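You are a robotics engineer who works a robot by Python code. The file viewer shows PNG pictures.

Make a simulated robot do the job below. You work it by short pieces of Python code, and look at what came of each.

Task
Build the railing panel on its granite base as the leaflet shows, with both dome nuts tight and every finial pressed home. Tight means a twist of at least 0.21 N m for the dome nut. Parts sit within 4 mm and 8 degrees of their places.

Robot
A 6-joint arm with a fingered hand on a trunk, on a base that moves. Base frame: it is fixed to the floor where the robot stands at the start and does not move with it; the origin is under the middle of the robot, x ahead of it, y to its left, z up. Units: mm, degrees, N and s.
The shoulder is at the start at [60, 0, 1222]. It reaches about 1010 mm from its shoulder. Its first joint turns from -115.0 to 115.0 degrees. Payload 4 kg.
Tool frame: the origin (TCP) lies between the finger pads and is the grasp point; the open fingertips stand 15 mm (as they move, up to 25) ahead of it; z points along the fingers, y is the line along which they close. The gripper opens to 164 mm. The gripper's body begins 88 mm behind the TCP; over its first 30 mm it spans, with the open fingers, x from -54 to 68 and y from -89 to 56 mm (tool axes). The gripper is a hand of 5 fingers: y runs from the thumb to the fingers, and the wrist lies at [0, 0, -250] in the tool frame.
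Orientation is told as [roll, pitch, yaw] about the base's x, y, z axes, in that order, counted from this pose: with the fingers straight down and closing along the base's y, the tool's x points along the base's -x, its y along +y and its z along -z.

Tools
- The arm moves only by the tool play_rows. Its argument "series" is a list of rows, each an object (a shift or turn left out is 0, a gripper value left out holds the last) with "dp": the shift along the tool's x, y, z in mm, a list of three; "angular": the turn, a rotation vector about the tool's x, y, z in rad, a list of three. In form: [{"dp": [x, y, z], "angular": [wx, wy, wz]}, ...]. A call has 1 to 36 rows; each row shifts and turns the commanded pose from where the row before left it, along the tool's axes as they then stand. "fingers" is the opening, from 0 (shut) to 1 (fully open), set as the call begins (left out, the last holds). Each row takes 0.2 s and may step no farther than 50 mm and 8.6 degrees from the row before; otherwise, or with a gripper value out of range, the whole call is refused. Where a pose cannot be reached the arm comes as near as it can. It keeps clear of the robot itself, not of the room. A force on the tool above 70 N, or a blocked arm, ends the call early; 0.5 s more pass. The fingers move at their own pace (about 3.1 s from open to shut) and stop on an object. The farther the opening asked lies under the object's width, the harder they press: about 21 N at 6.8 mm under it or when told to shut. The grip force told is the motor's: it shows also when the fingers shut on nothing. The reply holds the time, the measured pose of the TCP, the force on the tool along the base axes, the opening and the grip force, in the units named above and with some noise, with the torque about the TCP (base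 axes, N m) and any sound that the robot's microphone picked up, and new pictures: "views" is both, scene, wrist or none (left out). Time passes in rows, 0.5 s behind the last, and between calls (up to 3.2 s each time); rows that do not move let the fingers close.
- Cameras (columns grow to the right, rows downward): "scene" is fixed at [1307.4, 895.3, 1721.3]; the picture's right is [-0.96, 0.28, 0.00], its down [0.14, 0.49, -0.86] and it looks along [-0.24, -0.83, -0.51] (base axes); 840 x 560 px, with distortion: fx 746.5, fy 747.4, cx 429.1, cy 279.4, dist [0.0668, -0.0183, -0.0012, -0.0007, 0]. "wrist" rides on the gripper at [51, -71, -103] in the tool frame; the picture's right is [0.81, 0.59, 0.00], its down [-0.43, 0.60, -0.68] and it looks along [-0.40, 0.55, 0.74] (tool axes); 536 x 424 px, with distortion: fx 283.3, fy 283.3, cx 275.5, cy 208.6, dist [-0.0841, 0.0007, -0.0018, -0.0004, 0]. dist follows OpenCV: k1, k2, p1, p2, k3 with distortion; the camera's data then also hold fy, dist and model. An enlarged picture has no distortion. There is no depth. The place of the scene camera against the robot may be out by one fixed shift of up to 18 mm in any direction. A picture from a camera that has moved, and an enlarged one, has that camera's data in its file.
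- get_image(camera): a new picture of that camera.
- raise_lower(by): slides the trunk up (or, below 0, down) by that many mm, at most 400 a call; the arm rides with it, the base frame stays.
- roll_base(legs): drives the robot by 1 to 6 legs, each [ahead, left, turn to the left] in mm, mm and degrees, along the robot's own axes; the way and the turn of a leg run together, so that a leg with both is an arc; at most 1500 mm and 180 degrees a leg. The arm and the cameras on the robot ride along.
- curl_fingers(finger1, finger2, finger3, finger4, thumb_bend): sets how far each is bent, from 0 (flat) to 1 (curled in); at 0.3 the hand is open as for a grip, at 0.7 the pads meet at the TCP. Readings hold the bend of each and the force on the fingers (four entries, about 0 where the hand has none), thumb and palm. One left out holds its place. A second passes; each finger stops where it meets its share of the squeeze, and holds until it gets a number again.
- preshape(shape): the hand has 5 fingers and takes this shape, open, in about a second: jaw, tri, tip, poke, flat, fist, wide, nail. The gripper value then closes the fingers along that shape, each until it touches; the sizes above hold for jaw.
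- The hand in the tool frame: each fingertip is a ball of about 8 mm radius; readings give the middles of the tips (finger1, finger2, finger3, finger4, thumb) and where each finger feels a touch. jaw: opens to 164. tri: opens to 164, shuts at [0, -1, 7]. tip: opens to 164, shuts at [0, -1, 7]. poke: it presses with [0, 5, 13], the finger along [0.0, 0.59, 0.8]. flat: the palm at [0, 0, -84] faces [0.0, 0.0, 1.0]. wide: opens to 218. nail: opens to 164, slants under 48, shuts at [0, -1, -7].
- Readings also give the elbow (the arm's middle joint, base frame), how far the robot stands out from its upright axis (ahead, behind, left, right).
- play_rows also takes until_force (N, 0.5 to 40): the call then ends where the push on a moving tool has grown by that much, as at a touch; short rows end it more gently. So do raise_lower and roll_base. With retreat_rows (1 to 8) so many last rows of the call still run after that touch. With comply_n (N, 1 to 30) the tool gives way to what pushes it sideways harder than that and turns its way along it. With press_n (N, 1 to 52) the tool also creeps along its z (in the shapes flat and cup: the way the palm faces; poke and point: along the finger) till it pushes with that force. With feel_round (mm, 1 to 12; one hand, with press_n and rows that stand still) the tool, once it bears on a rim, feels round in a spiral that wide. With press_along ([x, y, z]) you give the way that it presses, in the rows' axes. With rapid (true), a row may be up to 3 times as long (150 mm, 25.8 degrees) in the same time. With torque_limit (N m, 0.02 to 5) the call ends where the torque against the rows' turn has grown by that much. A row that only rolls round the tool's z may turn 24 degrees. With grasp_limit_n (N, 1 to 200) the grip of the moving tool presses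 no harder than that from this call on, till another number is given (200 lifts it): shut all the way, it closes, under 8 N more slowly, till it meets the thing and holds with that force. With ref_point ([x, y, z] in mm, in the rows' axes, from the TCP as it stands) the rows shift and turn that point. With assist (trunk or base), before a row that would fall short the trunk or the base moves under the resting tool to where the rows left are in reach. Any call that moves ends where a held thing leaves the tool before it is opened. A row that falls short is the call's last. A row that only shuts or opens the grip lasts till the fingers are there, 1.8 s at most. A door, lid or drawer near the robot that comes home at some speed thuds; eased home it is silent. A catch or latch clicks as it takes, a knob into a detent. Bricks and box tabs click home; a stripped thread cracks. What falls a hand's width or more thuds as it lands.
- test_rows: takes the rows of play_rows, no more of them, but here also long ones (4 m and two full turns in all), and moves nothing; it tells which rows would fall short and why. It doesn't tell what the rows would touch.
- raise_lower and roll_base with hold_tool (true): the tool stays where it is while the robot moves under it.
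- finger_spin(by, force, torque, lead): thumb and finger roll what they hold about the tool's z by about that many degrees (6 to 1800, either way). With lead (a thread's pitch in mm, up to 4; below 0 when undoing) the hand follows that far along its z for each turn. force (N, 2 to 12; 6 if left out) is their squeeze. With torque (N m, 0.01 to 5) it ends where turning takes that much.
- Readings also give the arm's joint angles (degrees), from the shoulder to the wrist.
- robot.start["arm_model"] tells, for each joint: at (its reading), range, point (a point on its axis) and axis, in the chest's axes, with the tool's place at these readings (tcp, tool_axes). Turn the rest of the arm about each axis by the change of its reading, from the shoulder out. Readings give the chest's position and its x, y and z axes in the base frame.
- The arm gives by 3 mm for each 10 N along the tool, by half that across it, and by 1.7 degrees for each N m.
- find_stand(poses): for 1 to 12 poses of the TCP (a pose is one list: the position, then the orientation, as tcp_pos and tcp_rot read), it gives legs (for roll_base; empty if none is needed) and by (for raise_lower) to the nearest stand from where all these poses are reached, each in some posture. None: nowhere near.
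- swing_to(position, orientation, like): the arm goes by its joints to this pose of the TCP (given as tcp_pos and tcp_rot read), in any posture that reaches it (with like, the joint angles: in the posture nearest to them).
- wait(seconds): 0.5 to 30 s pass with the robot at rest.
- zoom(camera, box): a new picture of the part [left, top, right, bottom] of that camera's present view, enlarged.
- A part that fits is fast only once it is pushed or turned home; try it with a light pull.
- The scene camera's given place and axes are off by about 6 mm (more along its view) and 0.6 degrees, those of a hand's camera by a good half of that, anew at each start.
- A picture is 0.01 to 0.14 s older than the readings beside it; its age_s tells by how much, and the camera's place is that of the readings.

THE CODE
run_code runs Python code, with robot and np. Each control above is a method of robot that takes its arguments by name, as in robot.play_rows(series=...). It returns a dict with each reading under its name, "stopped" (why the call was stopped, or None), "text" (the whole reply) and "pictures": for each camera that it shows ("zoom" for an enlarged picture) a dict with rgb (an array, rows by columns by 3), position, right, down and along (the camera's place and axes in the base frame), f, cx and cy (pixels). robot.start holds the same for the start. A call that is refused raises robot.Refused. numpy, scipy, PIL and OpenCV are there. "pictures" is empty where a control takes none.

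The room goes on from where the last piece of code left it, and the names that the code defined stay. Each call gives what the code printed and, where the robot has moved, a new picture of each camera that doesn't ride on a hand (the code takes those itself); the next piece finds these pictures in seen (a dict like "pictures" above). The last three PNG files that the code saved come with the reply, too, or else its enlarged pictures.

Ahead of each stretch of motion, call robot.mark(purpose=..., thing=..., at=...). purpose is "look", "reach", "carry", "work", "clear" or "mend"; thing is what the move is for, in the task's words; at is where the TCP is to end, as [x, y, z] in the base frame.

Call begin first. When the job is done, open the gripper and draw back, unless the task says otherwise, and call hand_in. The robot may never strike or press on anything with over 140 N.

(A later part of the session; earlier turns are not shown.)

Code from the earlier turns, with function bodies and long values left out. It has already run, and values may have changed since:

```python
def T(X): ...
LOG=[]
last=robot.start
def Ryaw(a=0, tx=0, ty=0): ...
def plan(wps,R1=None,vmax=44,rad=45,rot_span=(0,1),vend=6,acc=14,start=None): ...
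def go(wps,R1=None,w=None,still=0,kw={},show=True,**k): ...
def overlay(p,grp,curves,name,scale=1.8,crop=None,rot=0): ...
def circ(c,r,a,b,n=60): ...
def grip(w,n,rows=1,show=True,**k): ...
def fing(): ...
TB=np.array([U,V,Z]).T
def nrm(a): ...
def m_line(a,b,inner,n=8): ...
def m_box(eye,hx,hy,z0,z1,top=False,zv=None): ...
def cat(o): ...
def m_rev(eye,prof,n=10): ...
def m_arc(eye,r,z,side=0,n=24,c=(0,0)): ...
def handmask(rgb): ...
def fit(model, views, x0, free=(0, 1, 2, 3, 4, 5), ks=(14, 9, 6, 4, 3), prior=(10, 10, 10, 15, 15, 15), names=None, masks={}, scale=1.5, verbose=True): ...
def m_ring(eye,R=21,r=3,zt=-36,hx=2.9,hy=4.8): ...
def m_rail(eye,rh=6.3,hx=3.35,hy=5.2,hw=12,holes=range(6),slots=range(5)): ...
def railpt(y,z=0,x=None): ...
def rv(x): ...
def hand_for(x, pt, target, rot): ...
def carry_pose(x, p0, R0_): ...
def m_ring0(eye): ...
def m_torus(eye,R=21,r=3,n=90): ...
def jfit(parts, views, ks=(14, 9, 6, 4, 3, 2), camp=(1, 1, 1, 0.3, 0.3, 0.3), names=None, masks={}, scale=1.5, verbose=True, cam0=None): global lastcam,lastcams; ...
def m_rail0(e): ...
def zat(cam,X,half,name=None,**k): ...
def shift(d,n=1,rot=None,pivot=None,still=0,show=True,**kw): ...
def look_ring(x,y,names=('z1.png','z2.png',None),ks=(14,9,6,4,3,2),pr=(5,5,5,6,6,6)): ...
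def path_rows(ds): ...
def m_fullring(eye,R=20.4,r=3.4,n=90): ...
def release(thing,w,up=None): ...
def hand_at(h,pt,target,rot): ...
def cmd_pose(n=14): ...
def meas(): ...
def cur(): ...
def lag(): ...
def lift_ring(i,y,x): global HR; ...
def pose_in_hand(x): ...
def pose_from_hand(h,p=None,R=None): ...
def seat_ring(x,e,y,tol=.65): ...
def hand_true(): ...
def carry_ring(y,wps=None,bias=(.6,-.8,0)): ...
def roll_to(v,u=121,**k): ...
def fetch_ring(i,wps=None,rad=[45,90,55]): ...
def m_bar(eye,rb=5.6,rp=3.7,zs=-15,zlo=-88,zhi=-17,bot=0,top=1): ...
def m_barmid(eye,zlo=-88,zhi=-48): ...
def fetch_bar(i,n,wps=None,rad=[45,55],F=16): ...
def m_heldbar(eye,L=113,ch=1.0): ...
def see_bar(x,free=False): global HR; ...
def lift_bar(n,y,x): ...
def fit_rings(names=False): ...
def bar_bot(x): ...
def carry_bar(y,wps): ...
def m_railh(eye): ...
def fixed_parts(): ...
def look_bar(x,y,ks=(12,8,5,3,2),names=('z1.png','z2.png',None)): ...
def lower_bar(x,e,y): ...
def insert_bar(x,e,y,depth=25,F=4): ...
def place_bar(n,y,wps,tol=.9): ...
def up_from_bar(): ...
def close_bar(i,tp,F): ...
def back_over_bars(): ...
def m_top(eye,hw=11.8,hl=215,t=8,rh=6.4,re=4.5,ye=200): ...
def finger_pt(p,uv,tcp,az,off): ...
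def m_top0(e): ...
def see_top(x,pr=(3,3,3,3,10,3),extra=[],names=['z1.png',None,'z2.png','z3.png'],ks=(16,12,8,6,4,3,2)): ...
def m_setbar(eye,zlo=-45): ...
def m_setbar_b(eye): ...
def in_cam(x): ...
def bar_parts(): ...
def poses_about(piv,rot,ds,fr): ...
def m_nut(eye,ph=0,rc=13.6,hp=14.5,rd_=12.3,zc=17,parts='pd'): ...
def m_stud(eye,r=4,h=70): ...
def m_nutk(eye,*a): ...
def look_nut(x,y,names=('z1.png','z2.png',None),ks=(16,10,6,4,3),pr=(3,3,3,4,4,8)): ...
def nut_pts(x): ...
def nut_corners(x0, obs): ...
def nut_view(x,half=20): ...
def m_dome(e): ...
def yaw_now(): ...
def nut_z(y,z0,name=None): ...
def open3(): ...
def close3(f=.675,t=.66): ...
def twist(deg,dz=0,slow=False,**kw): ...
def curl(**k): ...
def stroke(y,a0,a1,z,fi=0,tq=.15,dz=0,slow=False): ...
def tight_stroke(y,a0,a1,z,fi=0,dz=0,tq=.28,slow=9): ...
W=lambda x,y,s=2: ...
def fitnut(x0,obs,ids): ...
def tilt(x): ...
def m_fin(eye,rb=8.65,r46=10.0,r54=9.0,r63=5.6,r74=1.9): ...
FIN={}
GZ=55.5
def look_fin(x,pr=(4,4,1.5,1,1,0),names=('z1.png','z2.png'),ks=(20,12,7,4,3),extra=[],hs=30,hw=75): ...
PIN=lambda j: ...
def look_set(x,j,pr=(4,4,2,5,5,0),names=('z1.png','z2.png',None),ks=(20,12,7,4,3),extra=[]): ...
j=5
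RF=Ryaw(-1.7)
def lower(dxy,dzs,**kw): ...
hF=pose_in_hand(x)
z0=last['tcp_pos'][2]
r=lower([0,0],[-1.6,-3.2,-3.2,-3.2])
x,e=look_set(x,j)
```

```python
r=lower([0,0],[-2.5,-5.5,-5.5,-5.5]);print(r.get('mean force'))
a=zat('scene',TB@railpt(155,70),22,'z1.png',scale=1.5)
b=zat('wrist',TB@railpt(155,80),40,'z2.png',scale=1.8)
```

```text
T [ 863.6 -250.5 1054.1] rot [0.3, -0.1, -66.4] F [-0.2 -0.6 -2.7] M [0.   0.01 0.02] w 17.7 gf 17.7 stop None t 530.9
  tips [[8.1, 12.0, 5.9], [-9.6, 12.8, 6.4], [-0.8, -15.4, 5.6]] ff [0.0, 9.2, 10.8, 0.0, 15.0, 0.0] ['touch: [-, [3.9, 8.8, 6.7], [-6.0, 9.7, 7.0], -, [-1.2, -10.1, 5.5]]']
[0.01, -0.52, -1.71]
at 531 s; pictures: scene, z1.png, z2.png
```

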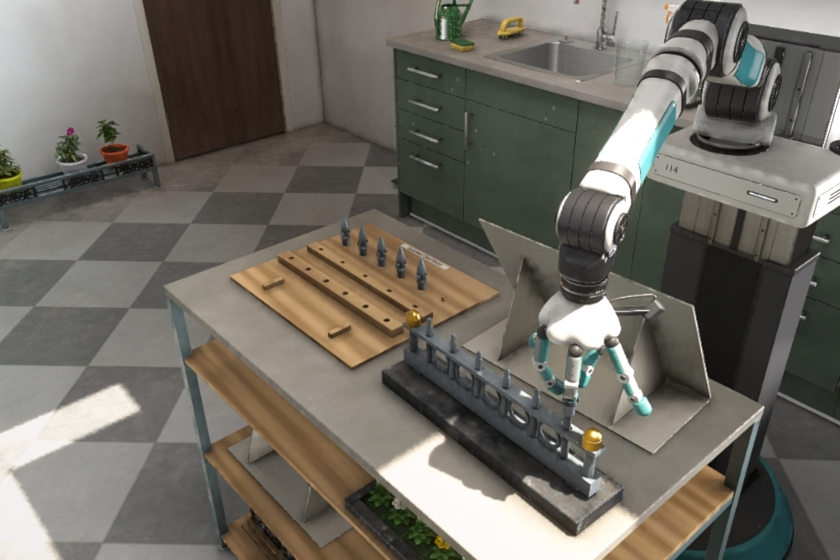

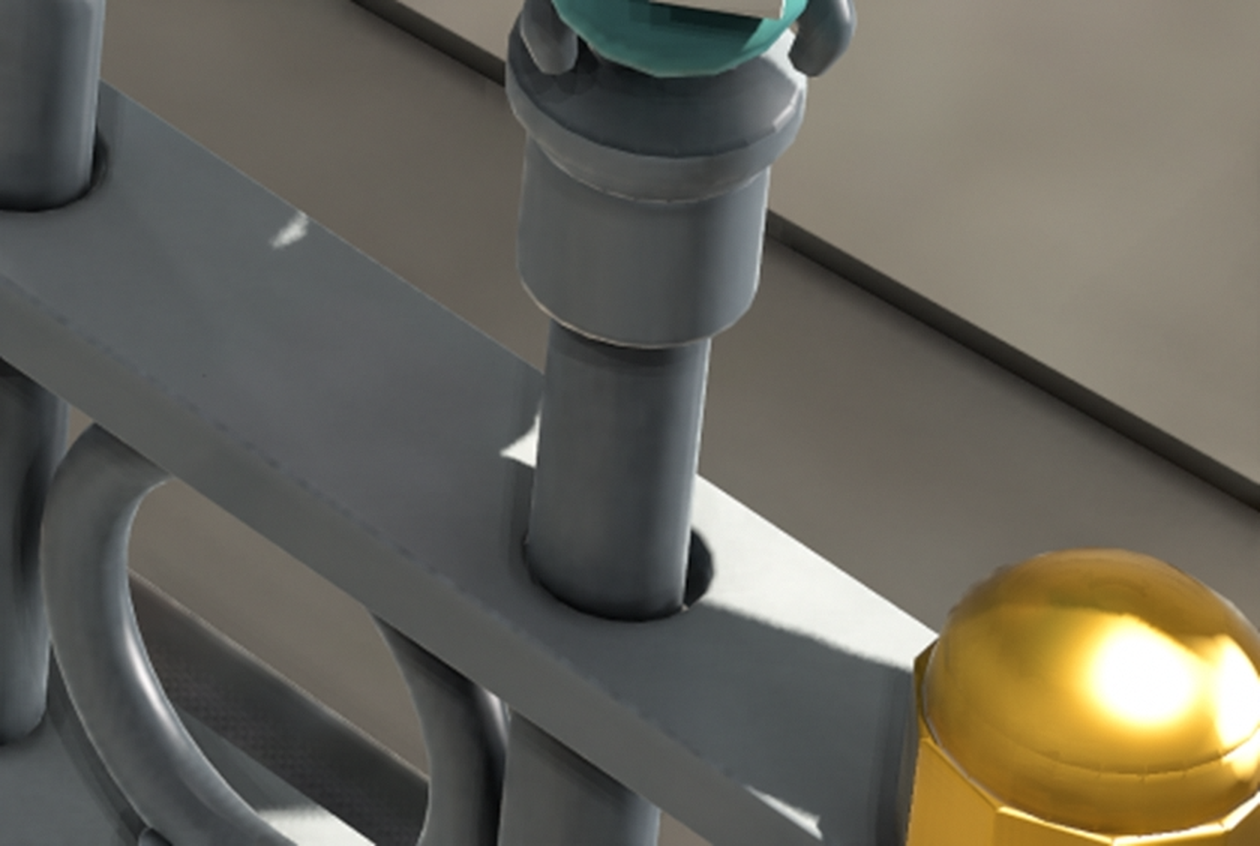

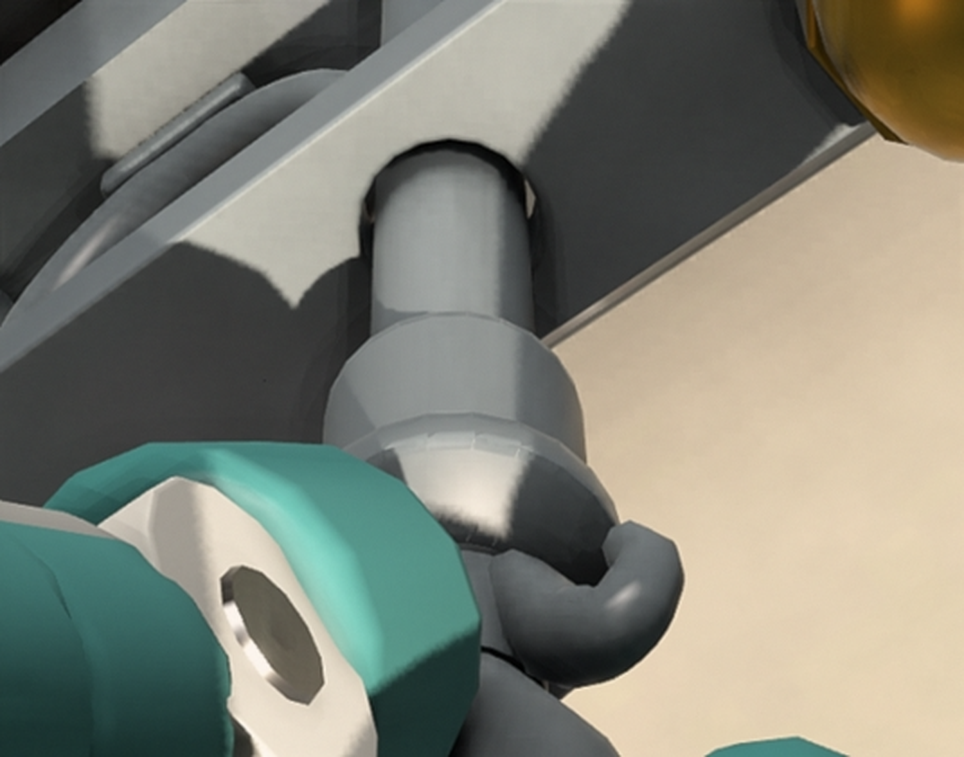

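```python
r=lower([0,0],[3,6,8,10,12],until_force=7)
x,e=look_set(pose_from_hand(hF),j,names=None)
assert -12.6<e[2]<-11
SET={j:x.copy()}
NM=['first','second','third','fourth','fifth','sixth']
def to_finial(k):
    r=release(NM[k-1]+' finial',33);print(r['finger forces'],r['bend'])
    assert max(r['finger forces'][:5])<1
    p=T(cur()[0]);f=FIN[k]
    robot.mark(purpose='reach',thing=NM[k]+' finial',at=list(map(float,TB@(f[:3]+[0,0,GZ]))))
    r=go([(p[0],p[1],1112),(795,-772,1050),(f[0],f[1],1010),(f[0],f[1],946)],Ryaw(0),rad=[28,90,45],rot_span=(.12,.6))
    x=look_fin(f);print('hand by camera',hand_true().round(1));return x
x=to_finial(1)
```

```text
T [ 864.3 -250.1 1048.6] rot [0.4, -0.1, -66.5] F [-1.  -1.   2.2] M [ 0.01 -0.   -0.01] w 17.4 gf 18.2 stop stopped in row 5: the force on the tool changed by as much as was asked; the commanded pose now lies on the row's line, as far along as the tool got t 532.7
  tips [[8.1, 12.0, 5.9], [-9.6, 12.8, 6.4], [-0.8, -15.4, 5.6]] ff [0.0, 10.8, 11.7, 0.0, 16.0, 0.0] ['touch: [-, [4.5, 9.1, 6.7], [-5.9, 9.3, 6.9], -, [-1.1, -10.0, 6.3]]', "stopped in row 5: the force on the tool changed by as much as was asked; the commanded pose now lies on the row's line, as far along as the tool got"]
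foot - pin top [ -0.42   0.15 -11.52] tilt [0.2 0.6] cam [ 1.3 -0.5  0.4  0.1 -0.  -0.1] pin [ 863.9 -250.1 1004.6]
T [ 863.5 -249.7 1046.7] rot [0.3, 0.0, -66.4] F [ 0.5 -0.9 -0.9] M [-0.02  0.01 -0.01] w 33.1 gf 0.0 stop None t 534.2
[0.0, 0.0, 0.1, 0.0, 0.1, 0.0] [0.0, 0.62, 0.62, 0.1, 0.62]
T [ 639.3 -829.1  946.8] rot [0.0, 0.1, -64.7] F [0.3 0.3 0.3] M [ 0.01 -0.03 -0.01] w 33.1 gf 0.0 stop None t 539.5
 part [ 639.33 -827.86  857.41   -0.15    0.07    0.  ]
 cam [-0.3  -0.11  0.05 -0.02  0.1   0.08] inliers [[(50, 54)], [(57, 61)]]
hand by camera [ 638.9 -829.5  946.7]
at 540 s; pictures: scene, z1.png, z2.png
```

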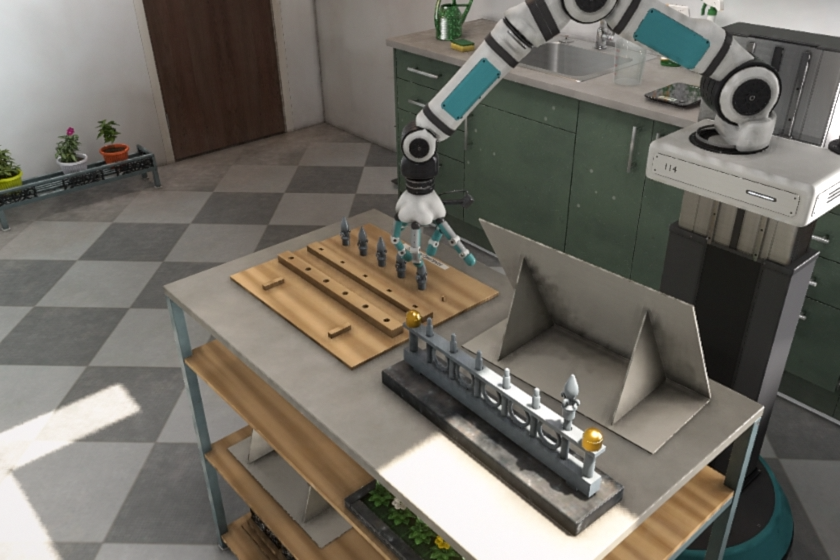

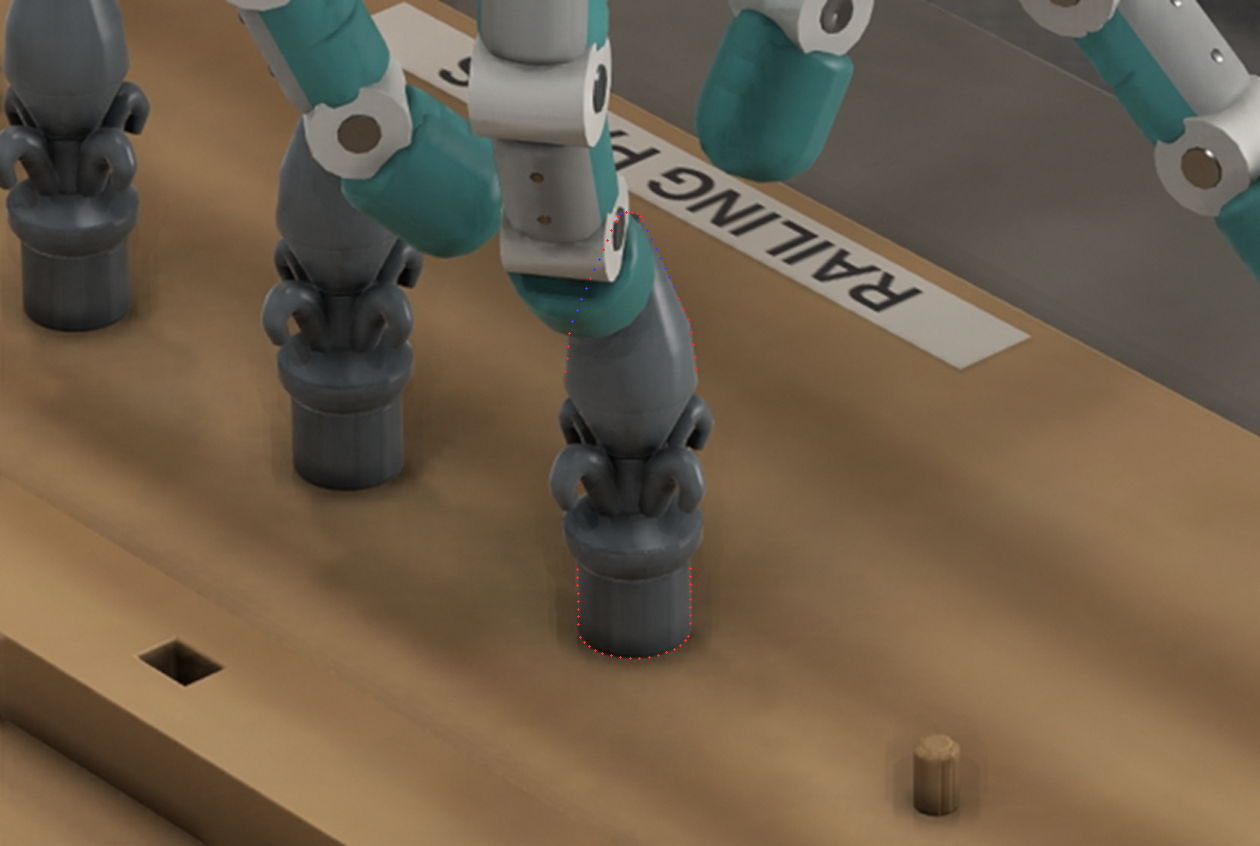

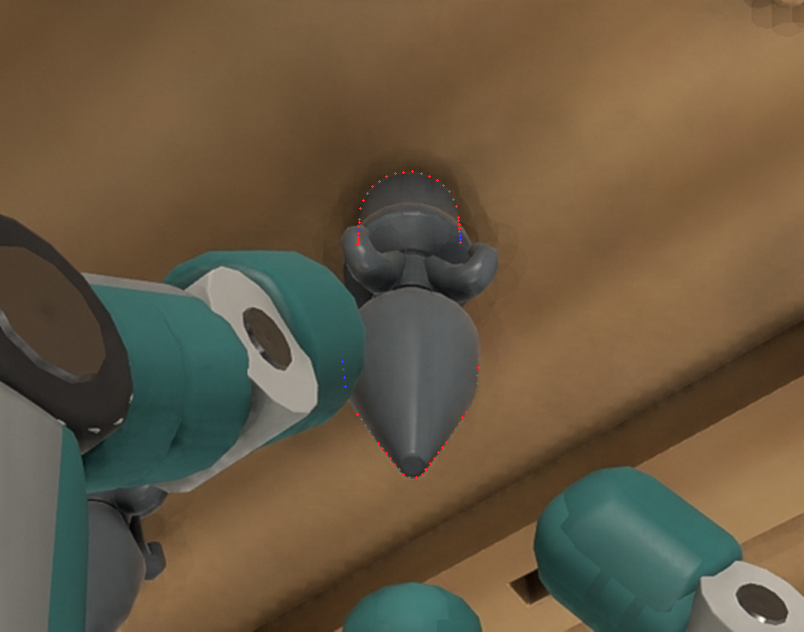

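```python
def take_finial(x):
    p=T(cur()[0]);d=.75*(x[:2]+[.5,0]-hand_true()[:2])
    if np.linalg.norm(d)<.7: d*=0
    r=go([(p[0]+d[0],p[1]+d[1],857.4+GZ)],w=28)
    r=grip(0,15);print(r['bend'],r['finger forces'],r['touch'])
    assert min(r['finger forces'][i] for i in(1,2,4))>3 and 14<r['width']<21
    x=look_fin(x,pr=(3,3,2,4,4,0),names=None);h=pose_in_hand(x);print(h[0].round(1),h[1][:,2].round(3))
    assert abs(tilt(x)).max()<4
    return h
def carry_finial(k,j,h,via=(805,-768,1085)):
    pin=PIN(j);robot.mark(purpose='carry',thing=NM[k]+' finial',at=list(map(float,TB@(pin+[0,0,44]))))
    pT=pin+[0,0,9]-T(RF@np.array([0,-.8,h[0][2]]));p=T(cur()[0])
    r=go([(p[0],p[1],1020),via,(pT[0],pT[1],1092),tuple(pT)],RF,rad=[45,90,20],acc=10,still=2)
    print(r['bend'],r['finger forces'],r.get('mean force'))
    assert not r['stopped']
    return look_set(pose_from_hand(h),j)
hF=take_finial(x);j=4
x,e=carry_finial(1,j,hF)
```

```text
T [ 639.3 -825.8  913.2] rot [0.0, 0.2, -64.7] F [ 1.  -0.6 -0.4] M [ 0.01 -0.02 -0.02] w 27.7 gf 0.1 stop None t 540.6
T [ 638.5 -828.3  913.4] rot [0.0, 0.2, -64.7] F [-0.2 -0.2  0.3] M [ 0.02 -0.01 -0.02] w 16.9 gf 15.0 stop None t 541.9
[0.16, 0.67, 0.66, 0.14, 0.66] [0.0, 7.7, 8.7, 0.0, 13.0, 0.0] [None, [5.8, 8.9, 6.2], [-6.1, 8.2, 6.6], None, [-1.0, -10.3, 5.5]]
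 part [ 638.72 -827.58  857.32    0.82   -0.01    0.  ]
 cam [ 0.37 -0.44  0.29 -0.01  0.04  0.05] inliers [[(43, 54)], [(55, 60)]]
[ 0.6  0.2 56.1] [-0.01 -0.   -1.  ]
T [ 862.7 -311.9 1070. ] rot [0.0, -0.1, -66.3] F [ 0.3 -0.9 -0.8] M [-0.04  0.02 -0.01] w 16.9 gf 14.8 stop None t 547.3
[0.23, 0.67, 0.66, 0.2, 0.66] [0.0, 7.4, 9.4, 0.1, 11.6, 0.0] [-0.03, 0.08, -0.43]
foot - pin top [1.3  0.63 9.66] tilt [1.2 0.4] cam [ 1.5  0.2  0.5  0.1 -0.1  0. ] pin [ 861.4 -311.4 1004.6]
at 547 s; pictures: scene, z1.png, z2.png
```

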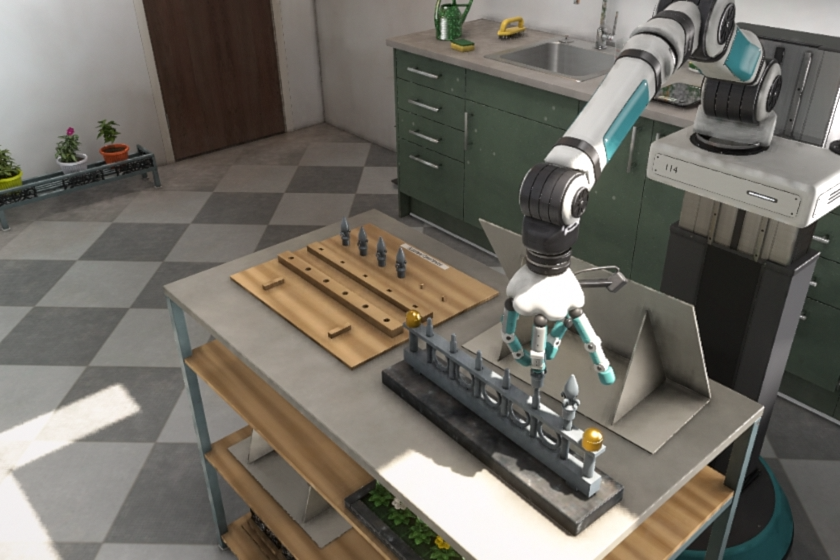

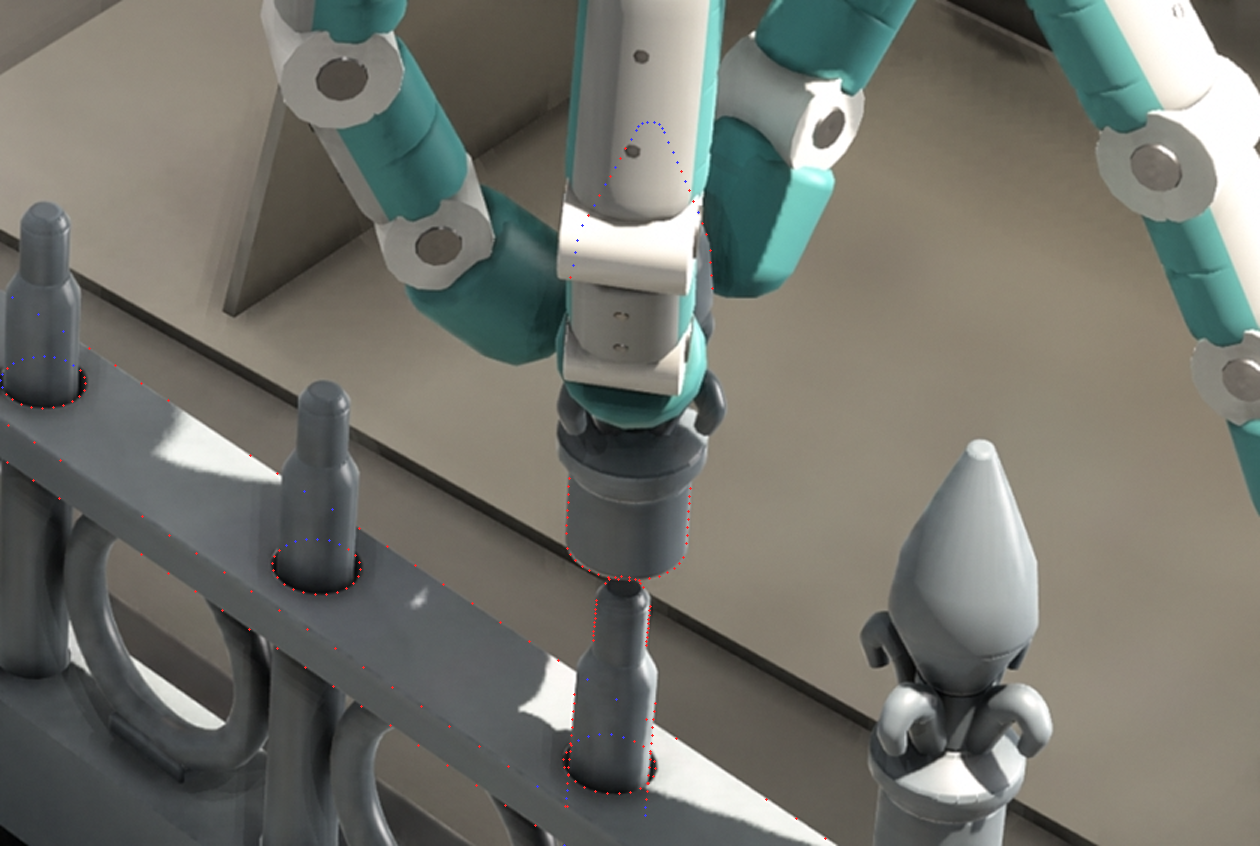

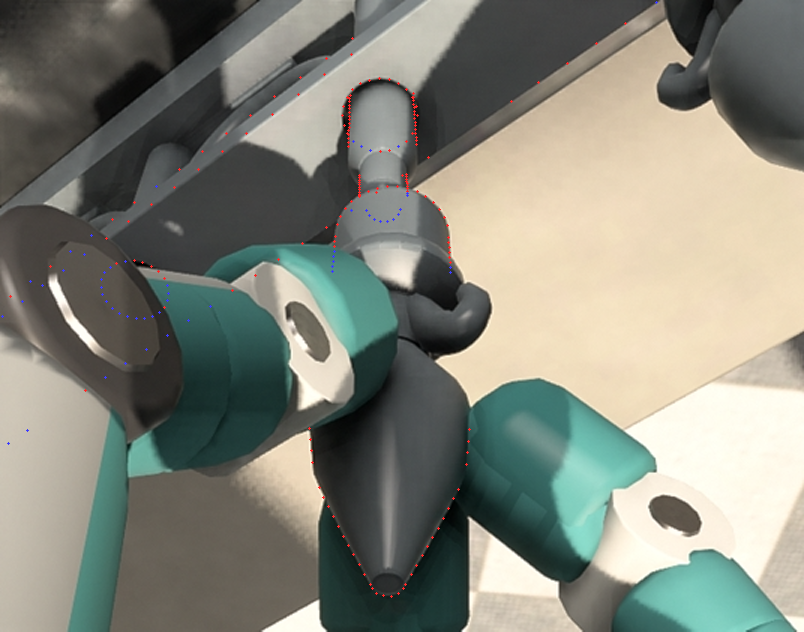

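```python
def press_finial(k,j,x,e):
    h=pose_in_hand(x);d=-.7*e[:2]
    if np.linalg.norm(e[:2])<.8: d*=0
    robot.mark(purpose='work',thing=NM[k]+' finial',at=list(map(float,TB@(PIN(j)+[0,0,44]))))
    D=e[2]+11.6
    r=lower(d,list(np.linspace(0,D-3,5)[1:])+[D-.5,D+2,D+4.5,D+7,D+9.5],until_force=12)
    snap='snap' in r['text']
    x,e=look_set(pose_from_hand(h),j,names=None)
    if not(snap and -12.6<e[2]<-11): print('CHECK',snap);return x,e,False
    r=lower([0,0],[-2.5,-5,-5,-5]);F=r['mean force'][2];print('pull',F)
    x2,e2=look_set(pose_from_hand(h),j,names=('z1.png',None,None))
    if F>-.95 or e2[2]<-10.8 and F>-2: print('CHECK pull');return x2,e2,False
    r=lower([0,0],[2.5,4.5,6.5,8.5],until_force=6)
    x,e=look_set(pose_from_hand(h),j,names=(None,'z2.png',None));SET[j]=x.copy()
    return x,e,-12.6<e[2]<-11
x,e,ok=press_finial(1,j,x,e);print(ok)
```

```text
T [ 863.1 -311.8 1048.2] rot [0.0, -0.1, -66.2] F [-0.2  0.5  3.2] M [0.04 0.   0.02] w 17.9 gf 14.8 stop stopped in row 9: the force on the tool changed by as much as was asked; the commanded pose now lies on the row's line, as far along as the tool got t 549.7
  tips [[7.9, 12.4, 6.1], [-10.0, 12.7, 6.9], [-0.8, -15.2, 5.3]] ff [0.0, 8.7, 11.2, 0.1, 13.6, 0.1] ['touch: [-, [3.5, 9.1, 6.3], [-5.5, 8.8, 7.2], -, [-1.0, -10.0, 6.8]]', 'heard: snap', "stopped in row 9: the force on the tool changed by as much as was asked; the commanded pose now lies on the row's line, as far along as the tool got"]
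foot - pin top [ -0.3   -0.   -11.69] tilt [0.7 0.6] cam [ 1.  -0.5  1.   0.1 -0.1 -0.1] pin [ 862.1 -312.1 1004.6]
T [ 861.7 -311.4 1052.7] rot [-0.1, -0.1, -66.2] F [ 0.   0.3 -1.4] M [0.05 0.01 0.04] w 17.8 gf 14.8 stop None t 550.6
  tips [[7.9, 12.4, 6.1], [-10.0, 12.7, 6.9], [-0.8, -15.2, 5.3]] ff [0.0, 7.8, 10.4, 0.0, 12.2, 0.0] ['touch: [-, [4.2, 8.4, 6.6], [-5.5, 8.9, 7.3], -, [-0.3, -10.2, 5.7]]']
pull -1.71
foot - pin top [ 0.01 -0.16 -8.13] tilt [0.2 0.4] cam [ 1.  -0.9  0.6  0.1  0.  -0. ] pin [ 861.5 -311.6 1004.6]
T [ 861.4 -312.7 1048.4] rot [0.0, -0.1, -66.3] F [-0.4 -0.6  1.7] M [-0.01 -0.03  0.02] w 17.8 gf 14.8 stop stopped in row 4: the force on the tool changed by as much as was asked; the commanded pose now lies on the row's line, as far along as the tool got t 552.1
  tips [[7.9, 12.4, 6.1], [-10.0, 12.7, 6.9], [-0.8, -15.2, 5.3]] ff [0.1, 8.0, 10.7, 0.1, 12.8, 0.1] ['touch: [-, [3.8, 8.9, 5.9], [-7.0, 9.1, 7.4], -, [-1.4, -9.8, 5.9]]', "stopped in row 4: the force on the tool changed by as much as was asked; the commanded pose now lies on the row's line, as far along as the tool got"]
foot - pin top [ -0.27   0.15 -11.65] tilt [0.3 0.3] cam [ 1.7 -0.2  0.1  0.1 -0.   0. ] pin [ 861.8 -312.4 1004.6]
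True
at 552 s; pictures: scene, z1.png, z2.png
```

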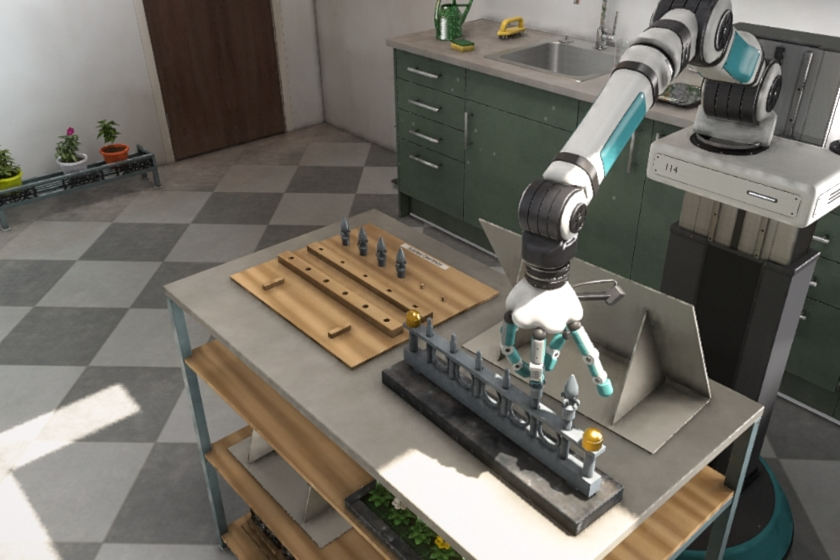

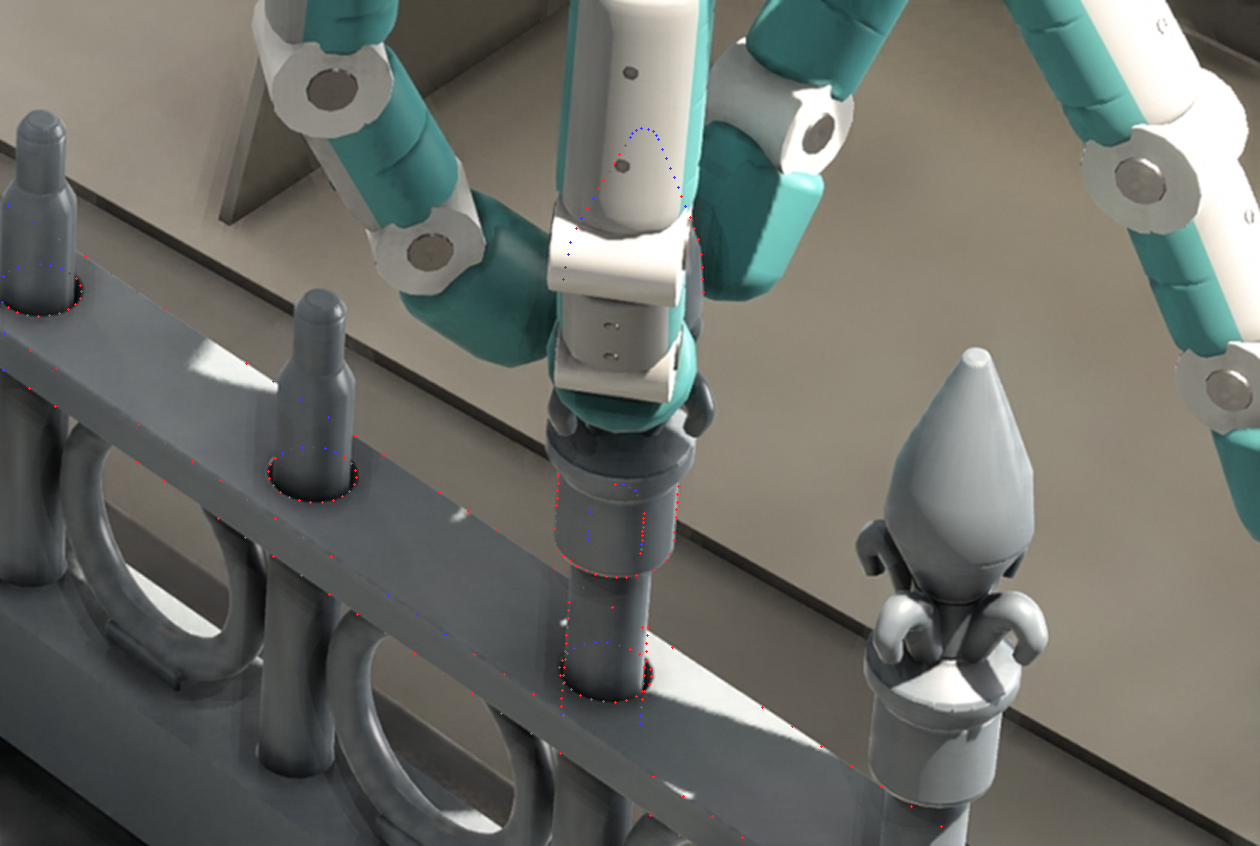

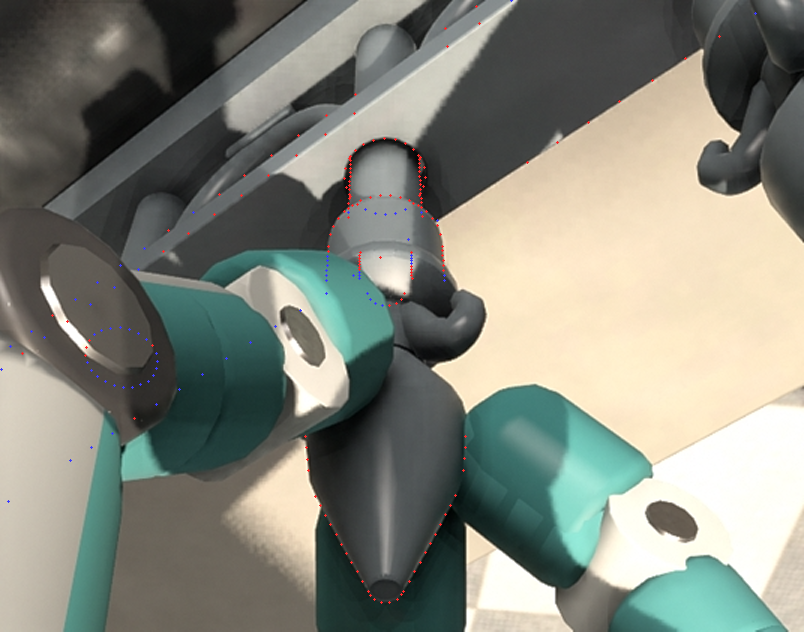

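```python
def check_tray(k):
    c=FIN[k];a=zat('scene',TB@(c[:3]+[0,0,37]),30)
    x=jfit([(m_fin,list(c),[3,3,0,0,0,0])],[(a,'S')],ks=(10,5,3),verbose=True)[0];return x
check_tray(2)
x=to_finial(2)
```

```text
part [ 639.22 -898.36  857.3     0.      0.      0.  ]
 cam [0. 0. 0. 0. 0. 0.] inliers [[(68, 68)]]
T [ 861.2 -312.7 1047.9] rot [-0.1, -0.1, -66.2] F [-0.2  0.7  0. ] M [-0.02 -0.05 -0.03] w 33.4 gf 0.1 stop None t 553.6
[0.0, 0.0, 0.1, 0.1, 0.0, 0.0] [0.0, 0.62, 0.62, 0.1, 0.62]
T [ 640.2 -899.   946.2] rot [-0.1, -0.2, -65.0] F [ 0.1  0.4 -0.3] M [0.03 0.01 0.01] w 33.3 gf 0.1 stop None t 559.1
 part [ 638.94 -898.54  857.08    0.04    0.08    0.  ]
 cam [ 0.11  0.04 -0.05 -0.    0.04  0.04] inliers [[(48, 54)], [(59, 63)]]
hand by camera [ 640.2 -899.   946.2]
at 559 s; pictures: scene, z1.png, z2.png
```

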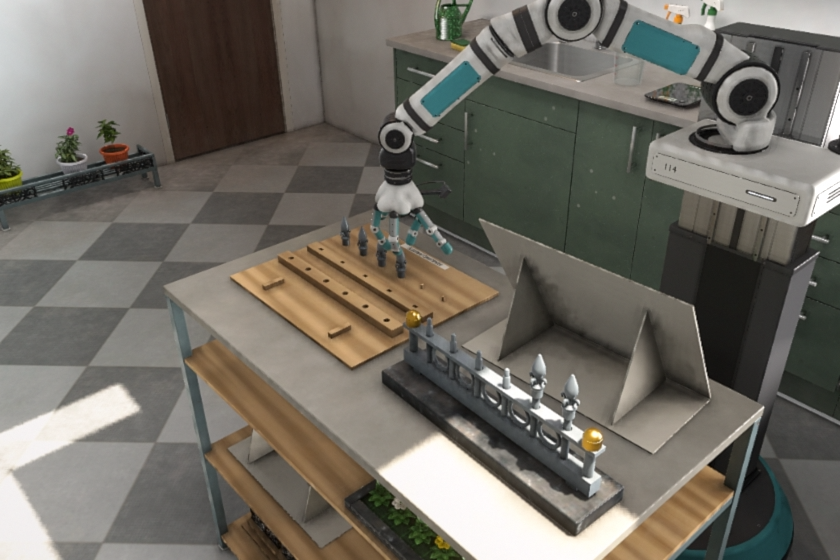

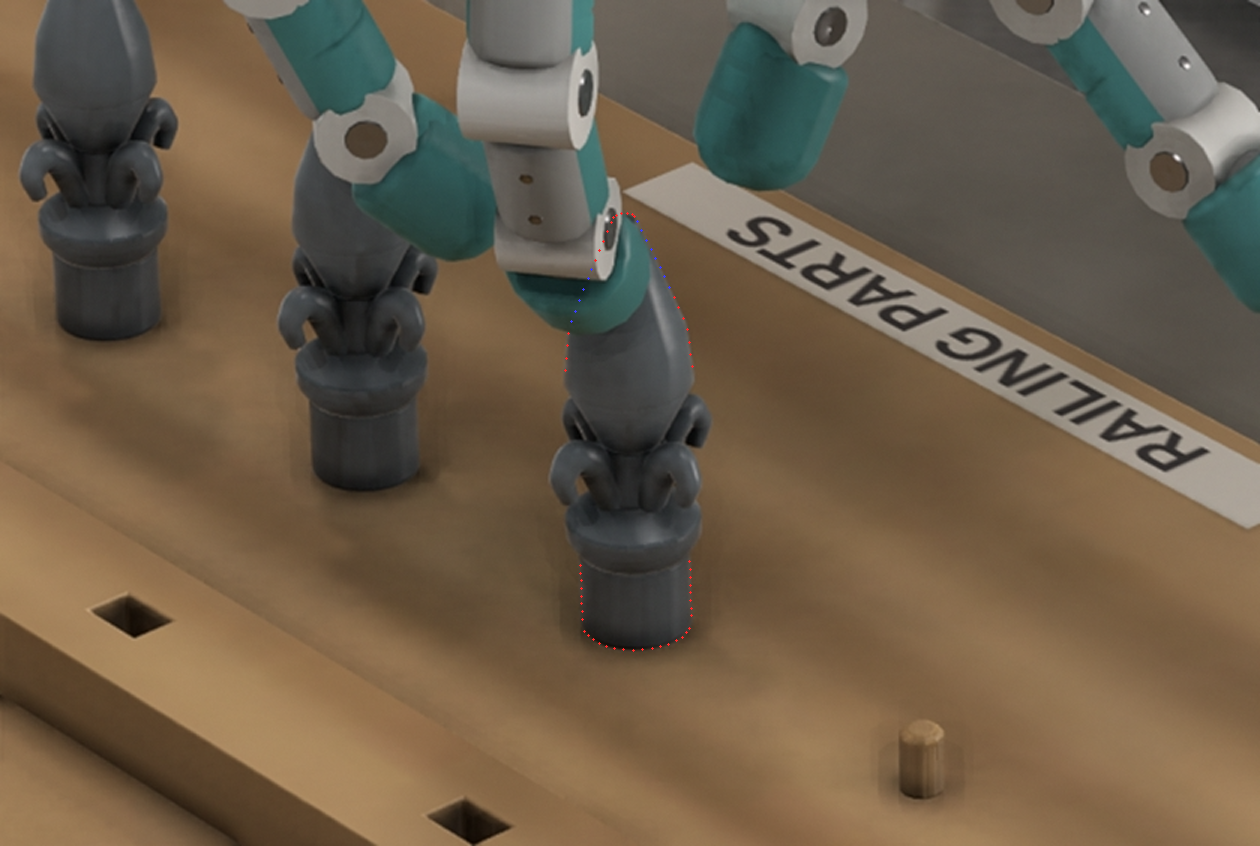

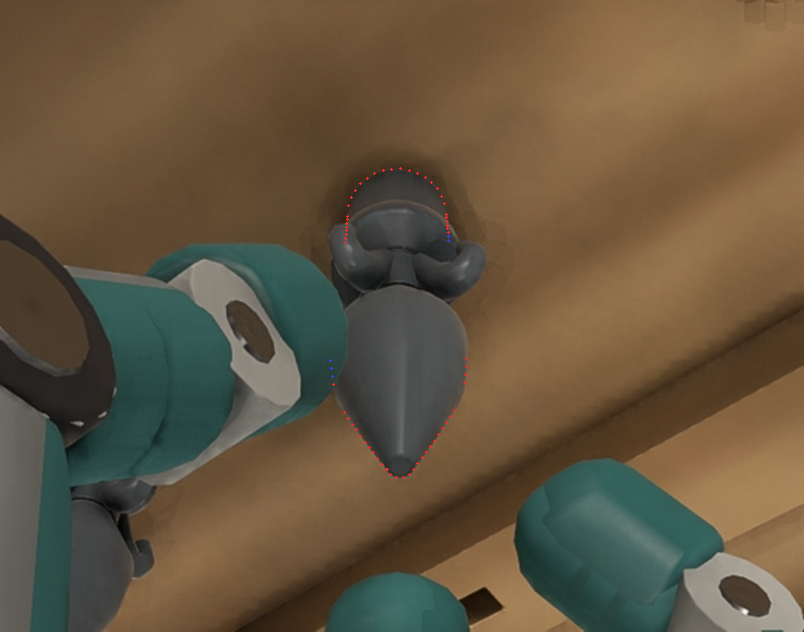

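```python
hF=take_finial(x);j=3
x,e=carry_finial(2,j,hF,via=(795,-750,1085))
```

```text
T [ 639.5 -898.1  912.8] rot [-0.1, -0.2, -65.0] F [-0.4 -0.4  0.4] M [-0.01 -0.03  0.  ] w 28.8 gf 0.0 stop None t 560.1
T [ 639.3 -898.2  912.3] rot [-0.1, -0.1, -65.0] F [-0.7 -0.1 -0.4] M [ 0.   -0.04 -0.02] w 17.9 gf 15.3 stop None t 561.4
[0.16, 0.67, 0.66, 0.15, 0.66] [0.1, 7.4, 8.3, 0.0, 12.9, 0.0] [None, [5.6, 9.2, 7.3], [-6.2, 8.8, 6.9], None, [-0.3, -9.9, 5.6]]
 part [ 638.76 -897.65  857.55    0.34   -0.43    0.  ]
 cam [0.09 0.34 0.77 0.05 0.05 0.05] inliers [[(48, 59)], [(56, 61)]]
[ 0.6 -0.4 54.7] [-0.01 -0.01 -1.  ]
T [ 859.1 -373.6 1068. ] rot [0.1, -0.1, -66.0] F [-0.3 -0.1 -0.5] M [-0.   -0.01 -0.01] w 17.6 gf 15.3 stop None t 566.8
[0.17, 0.66, 0.66, 0.27, 0.66] [0.0, 8.0, 9.0, 0.1, 11.7, 0.0] [-0.16, 0.1, -0.69]
foot - pin top [0.99 1.81 8.49] tilt [0.4 0.1] cam [ 0.4  0.9  0.9 -0.   0.  -0.1] pin [ 859.3 -373.9 1004.7]
at 567 s; pictures: scene, z1.png, z2.png
```

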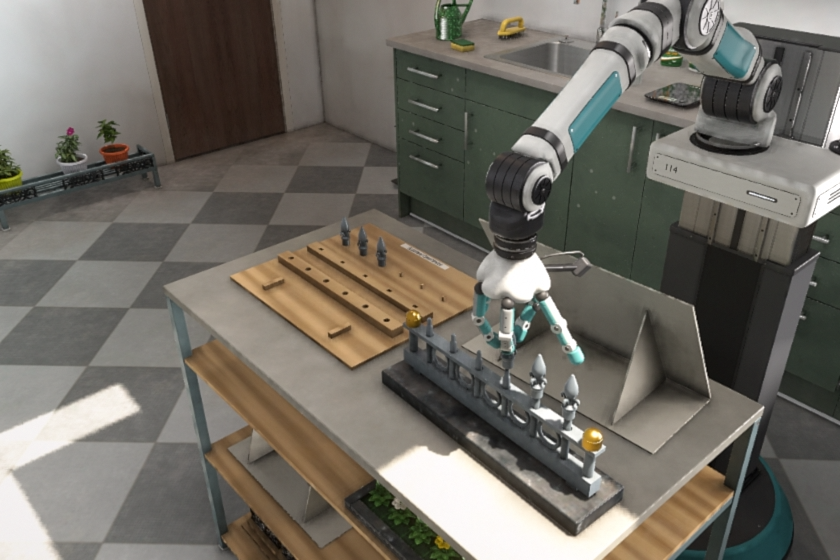

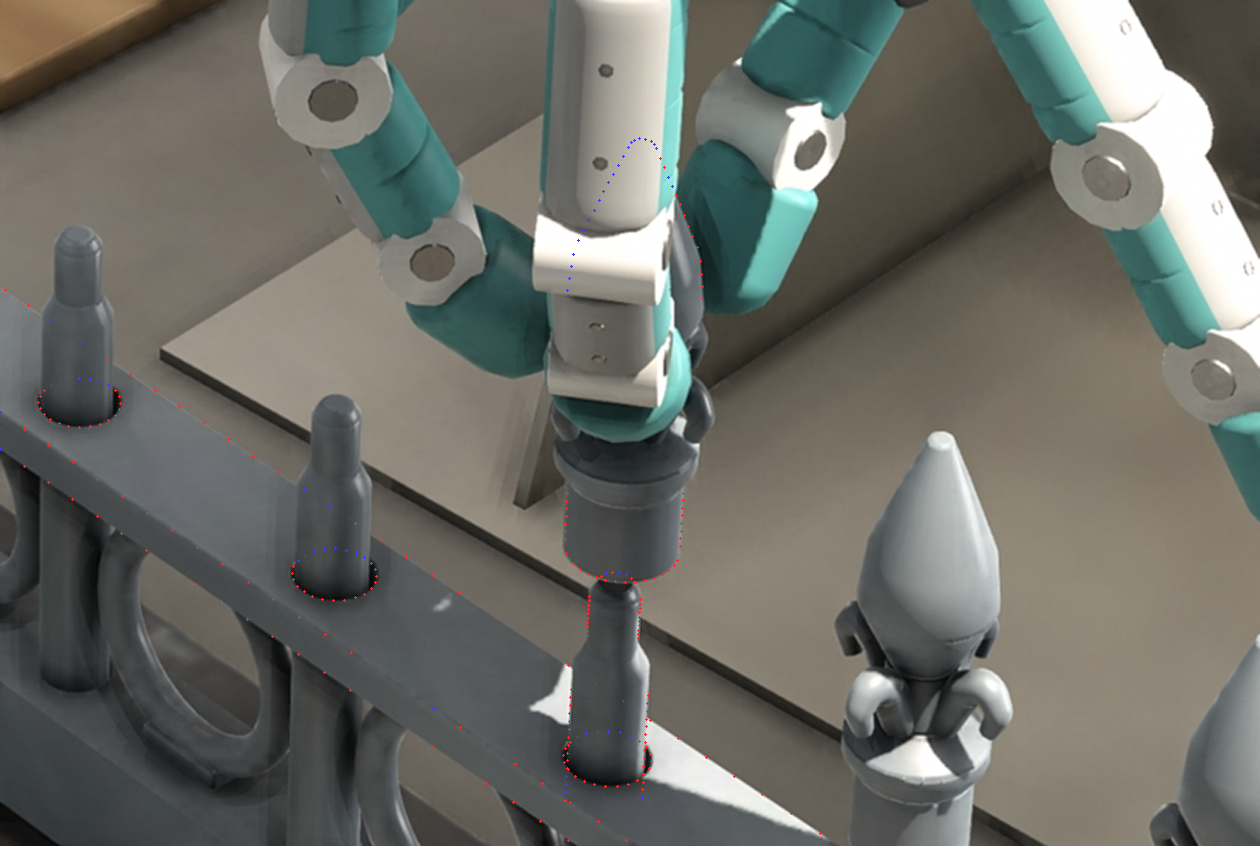

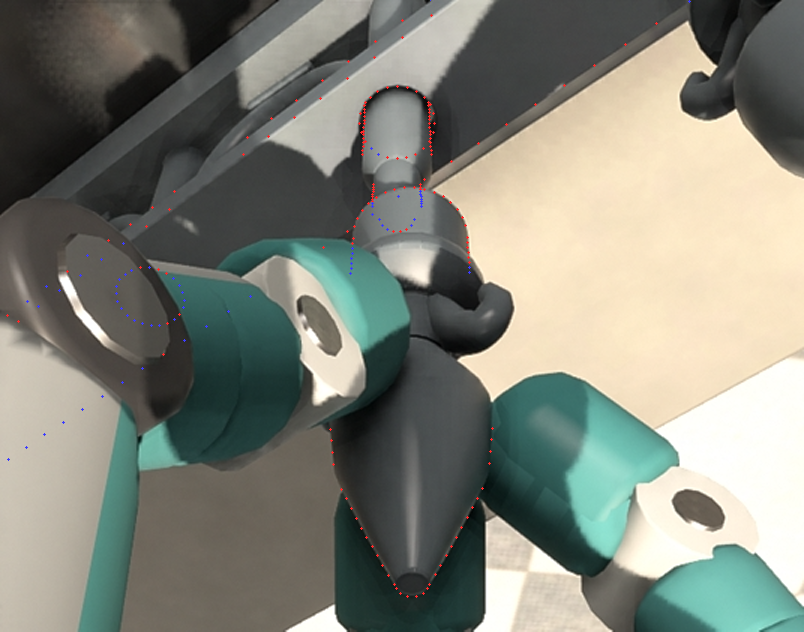

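```python
x,e,ok=press_finial(2,j,x,e);print(ok)
check_tray(3)
p,R=cur();f=FIN[3]
rows,poses=plan([(*T(p)[:2],1112),(785,-760,1050),(f[0],f[1],1010),(f[0],f[1],913)],Ryaw(0),rad=[28,90,45],rot_span=(.12,.6));print(len(rows),robot.test_rows(series=rows[:36])['text'][:200])
```

```text
T [ 859.5 -374.4 1046.8] rot [0.3, -0.2, -66.1] F [-1.1  0.5  2.7] M [ 0.02  0.   -0.01] w 18.0 gf 14.9 stop stopped in row 9: the force on the tool changed by as much as was asked; the commanded pose now lies on the row's line, as far along as the tool got t 569.3
  tips [[9.6, 13.0, 6.1], [-8.8, 12.9, 5.6], [-0.2, -14.4, 5.3]] ff [0.0, 8.8, 9.9, 0.1, 13.1, 0.0] ['touch: [-, [6.3, 9.0, 6.7], [-5.5, 8.8, 6.7], -, [-1.1, -10.2, 6.0]]', 'heard: snap', "stopped in row 9: the force on the tool changed by as much as was asked; the commanded pose now lies on the row's line, as far along as the tool got"]
foot - pin top [  0.02   0.16 -11.72] tilt [0.2 0.5] cam [ 1.2  0.4 -0.6  0.1  0.  -0. ] pin [ 859.9 -374.6 1004.7]
T [ 858.8 -376.5 1051. ] rot [0.3, -0.2, -66.1] F [-0.1  0.8 -1.9] M [0.02 0.   0.05] w 17.9 gf 14.9 stop None t 570.4
  tips [[9.6, 13.0, 6.1], [-8.8, 12.9, 5.6], [-0.2, -14.4, 5.3]] ff [0.0, 8.0, 9.5, 0.0, 11.7, 0.0] ['touch: [-, [5.9, 9.6, 5.6], [-6.6, 9.1, 7.6], -, [-1.3, -10.0, 5.0]]']
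pull -1.38
foot - pin top [-0.12  0.19 -8.02] tilt [0.5 0.1] cam [ 1.5  0.4  0.2  0.1 -0.  -0.1] pin [ 859.1 -374.6 1004.7]
T [ 858.7 -375.8 1047.3] rot [0.2, -0.2, -66.1] F [-0.3  0.3  1.7] M [ 0.04  0.04 -0.04] w 18.4 gf 15.3 stop stopped in row 4: the force on the tool changed by as much as was asked; the commanded pose now lies on the row's line, as far along as the tool got t 572.0
  tips [[9.6, 13.0, 6.1], [-10.5, 14.1, 5.9], [-0.9, -14.5, 5.9]] ff [0.0, 8.7, 10.4, 0.1, 12.9, 0.1] ['touch: [-, [5.1, 8.8, 5.7], [-6.2, 8.7, 7.5], -, [-0.6, -9.7, 5.2]]', "stopped in row 4: the force on the tool changed by as much as was asked; the commanded pose now lies on the row's line, as far along as the tool got"]
foot - pin top [ -0.11   0.08 -11.93] tilt [0.2 0.3] cam [ 1.8 -0.5 -0.3  0.1  0.1  0. ] pin [ 859.6 -374.  1004.7]
True
 part [ 639.4  -968.23  857.3     0.      0.      0.  ]
 cam [0. 0. 0. 0. 0. 0.] inliers [[(68, 68)]]
21 every row is in reach
fingertips at the last pose, as now bent (base frame): [[919.0, -526.0, 913.0], [1000.0, -589.0, 907.0], [1008.0, -606.0, 907.0], [1004.0, -695.0, 908.0], [978.0, -609.0, 907.0]]
at 572 s; pictures: scene, z1.png, z2.png
```

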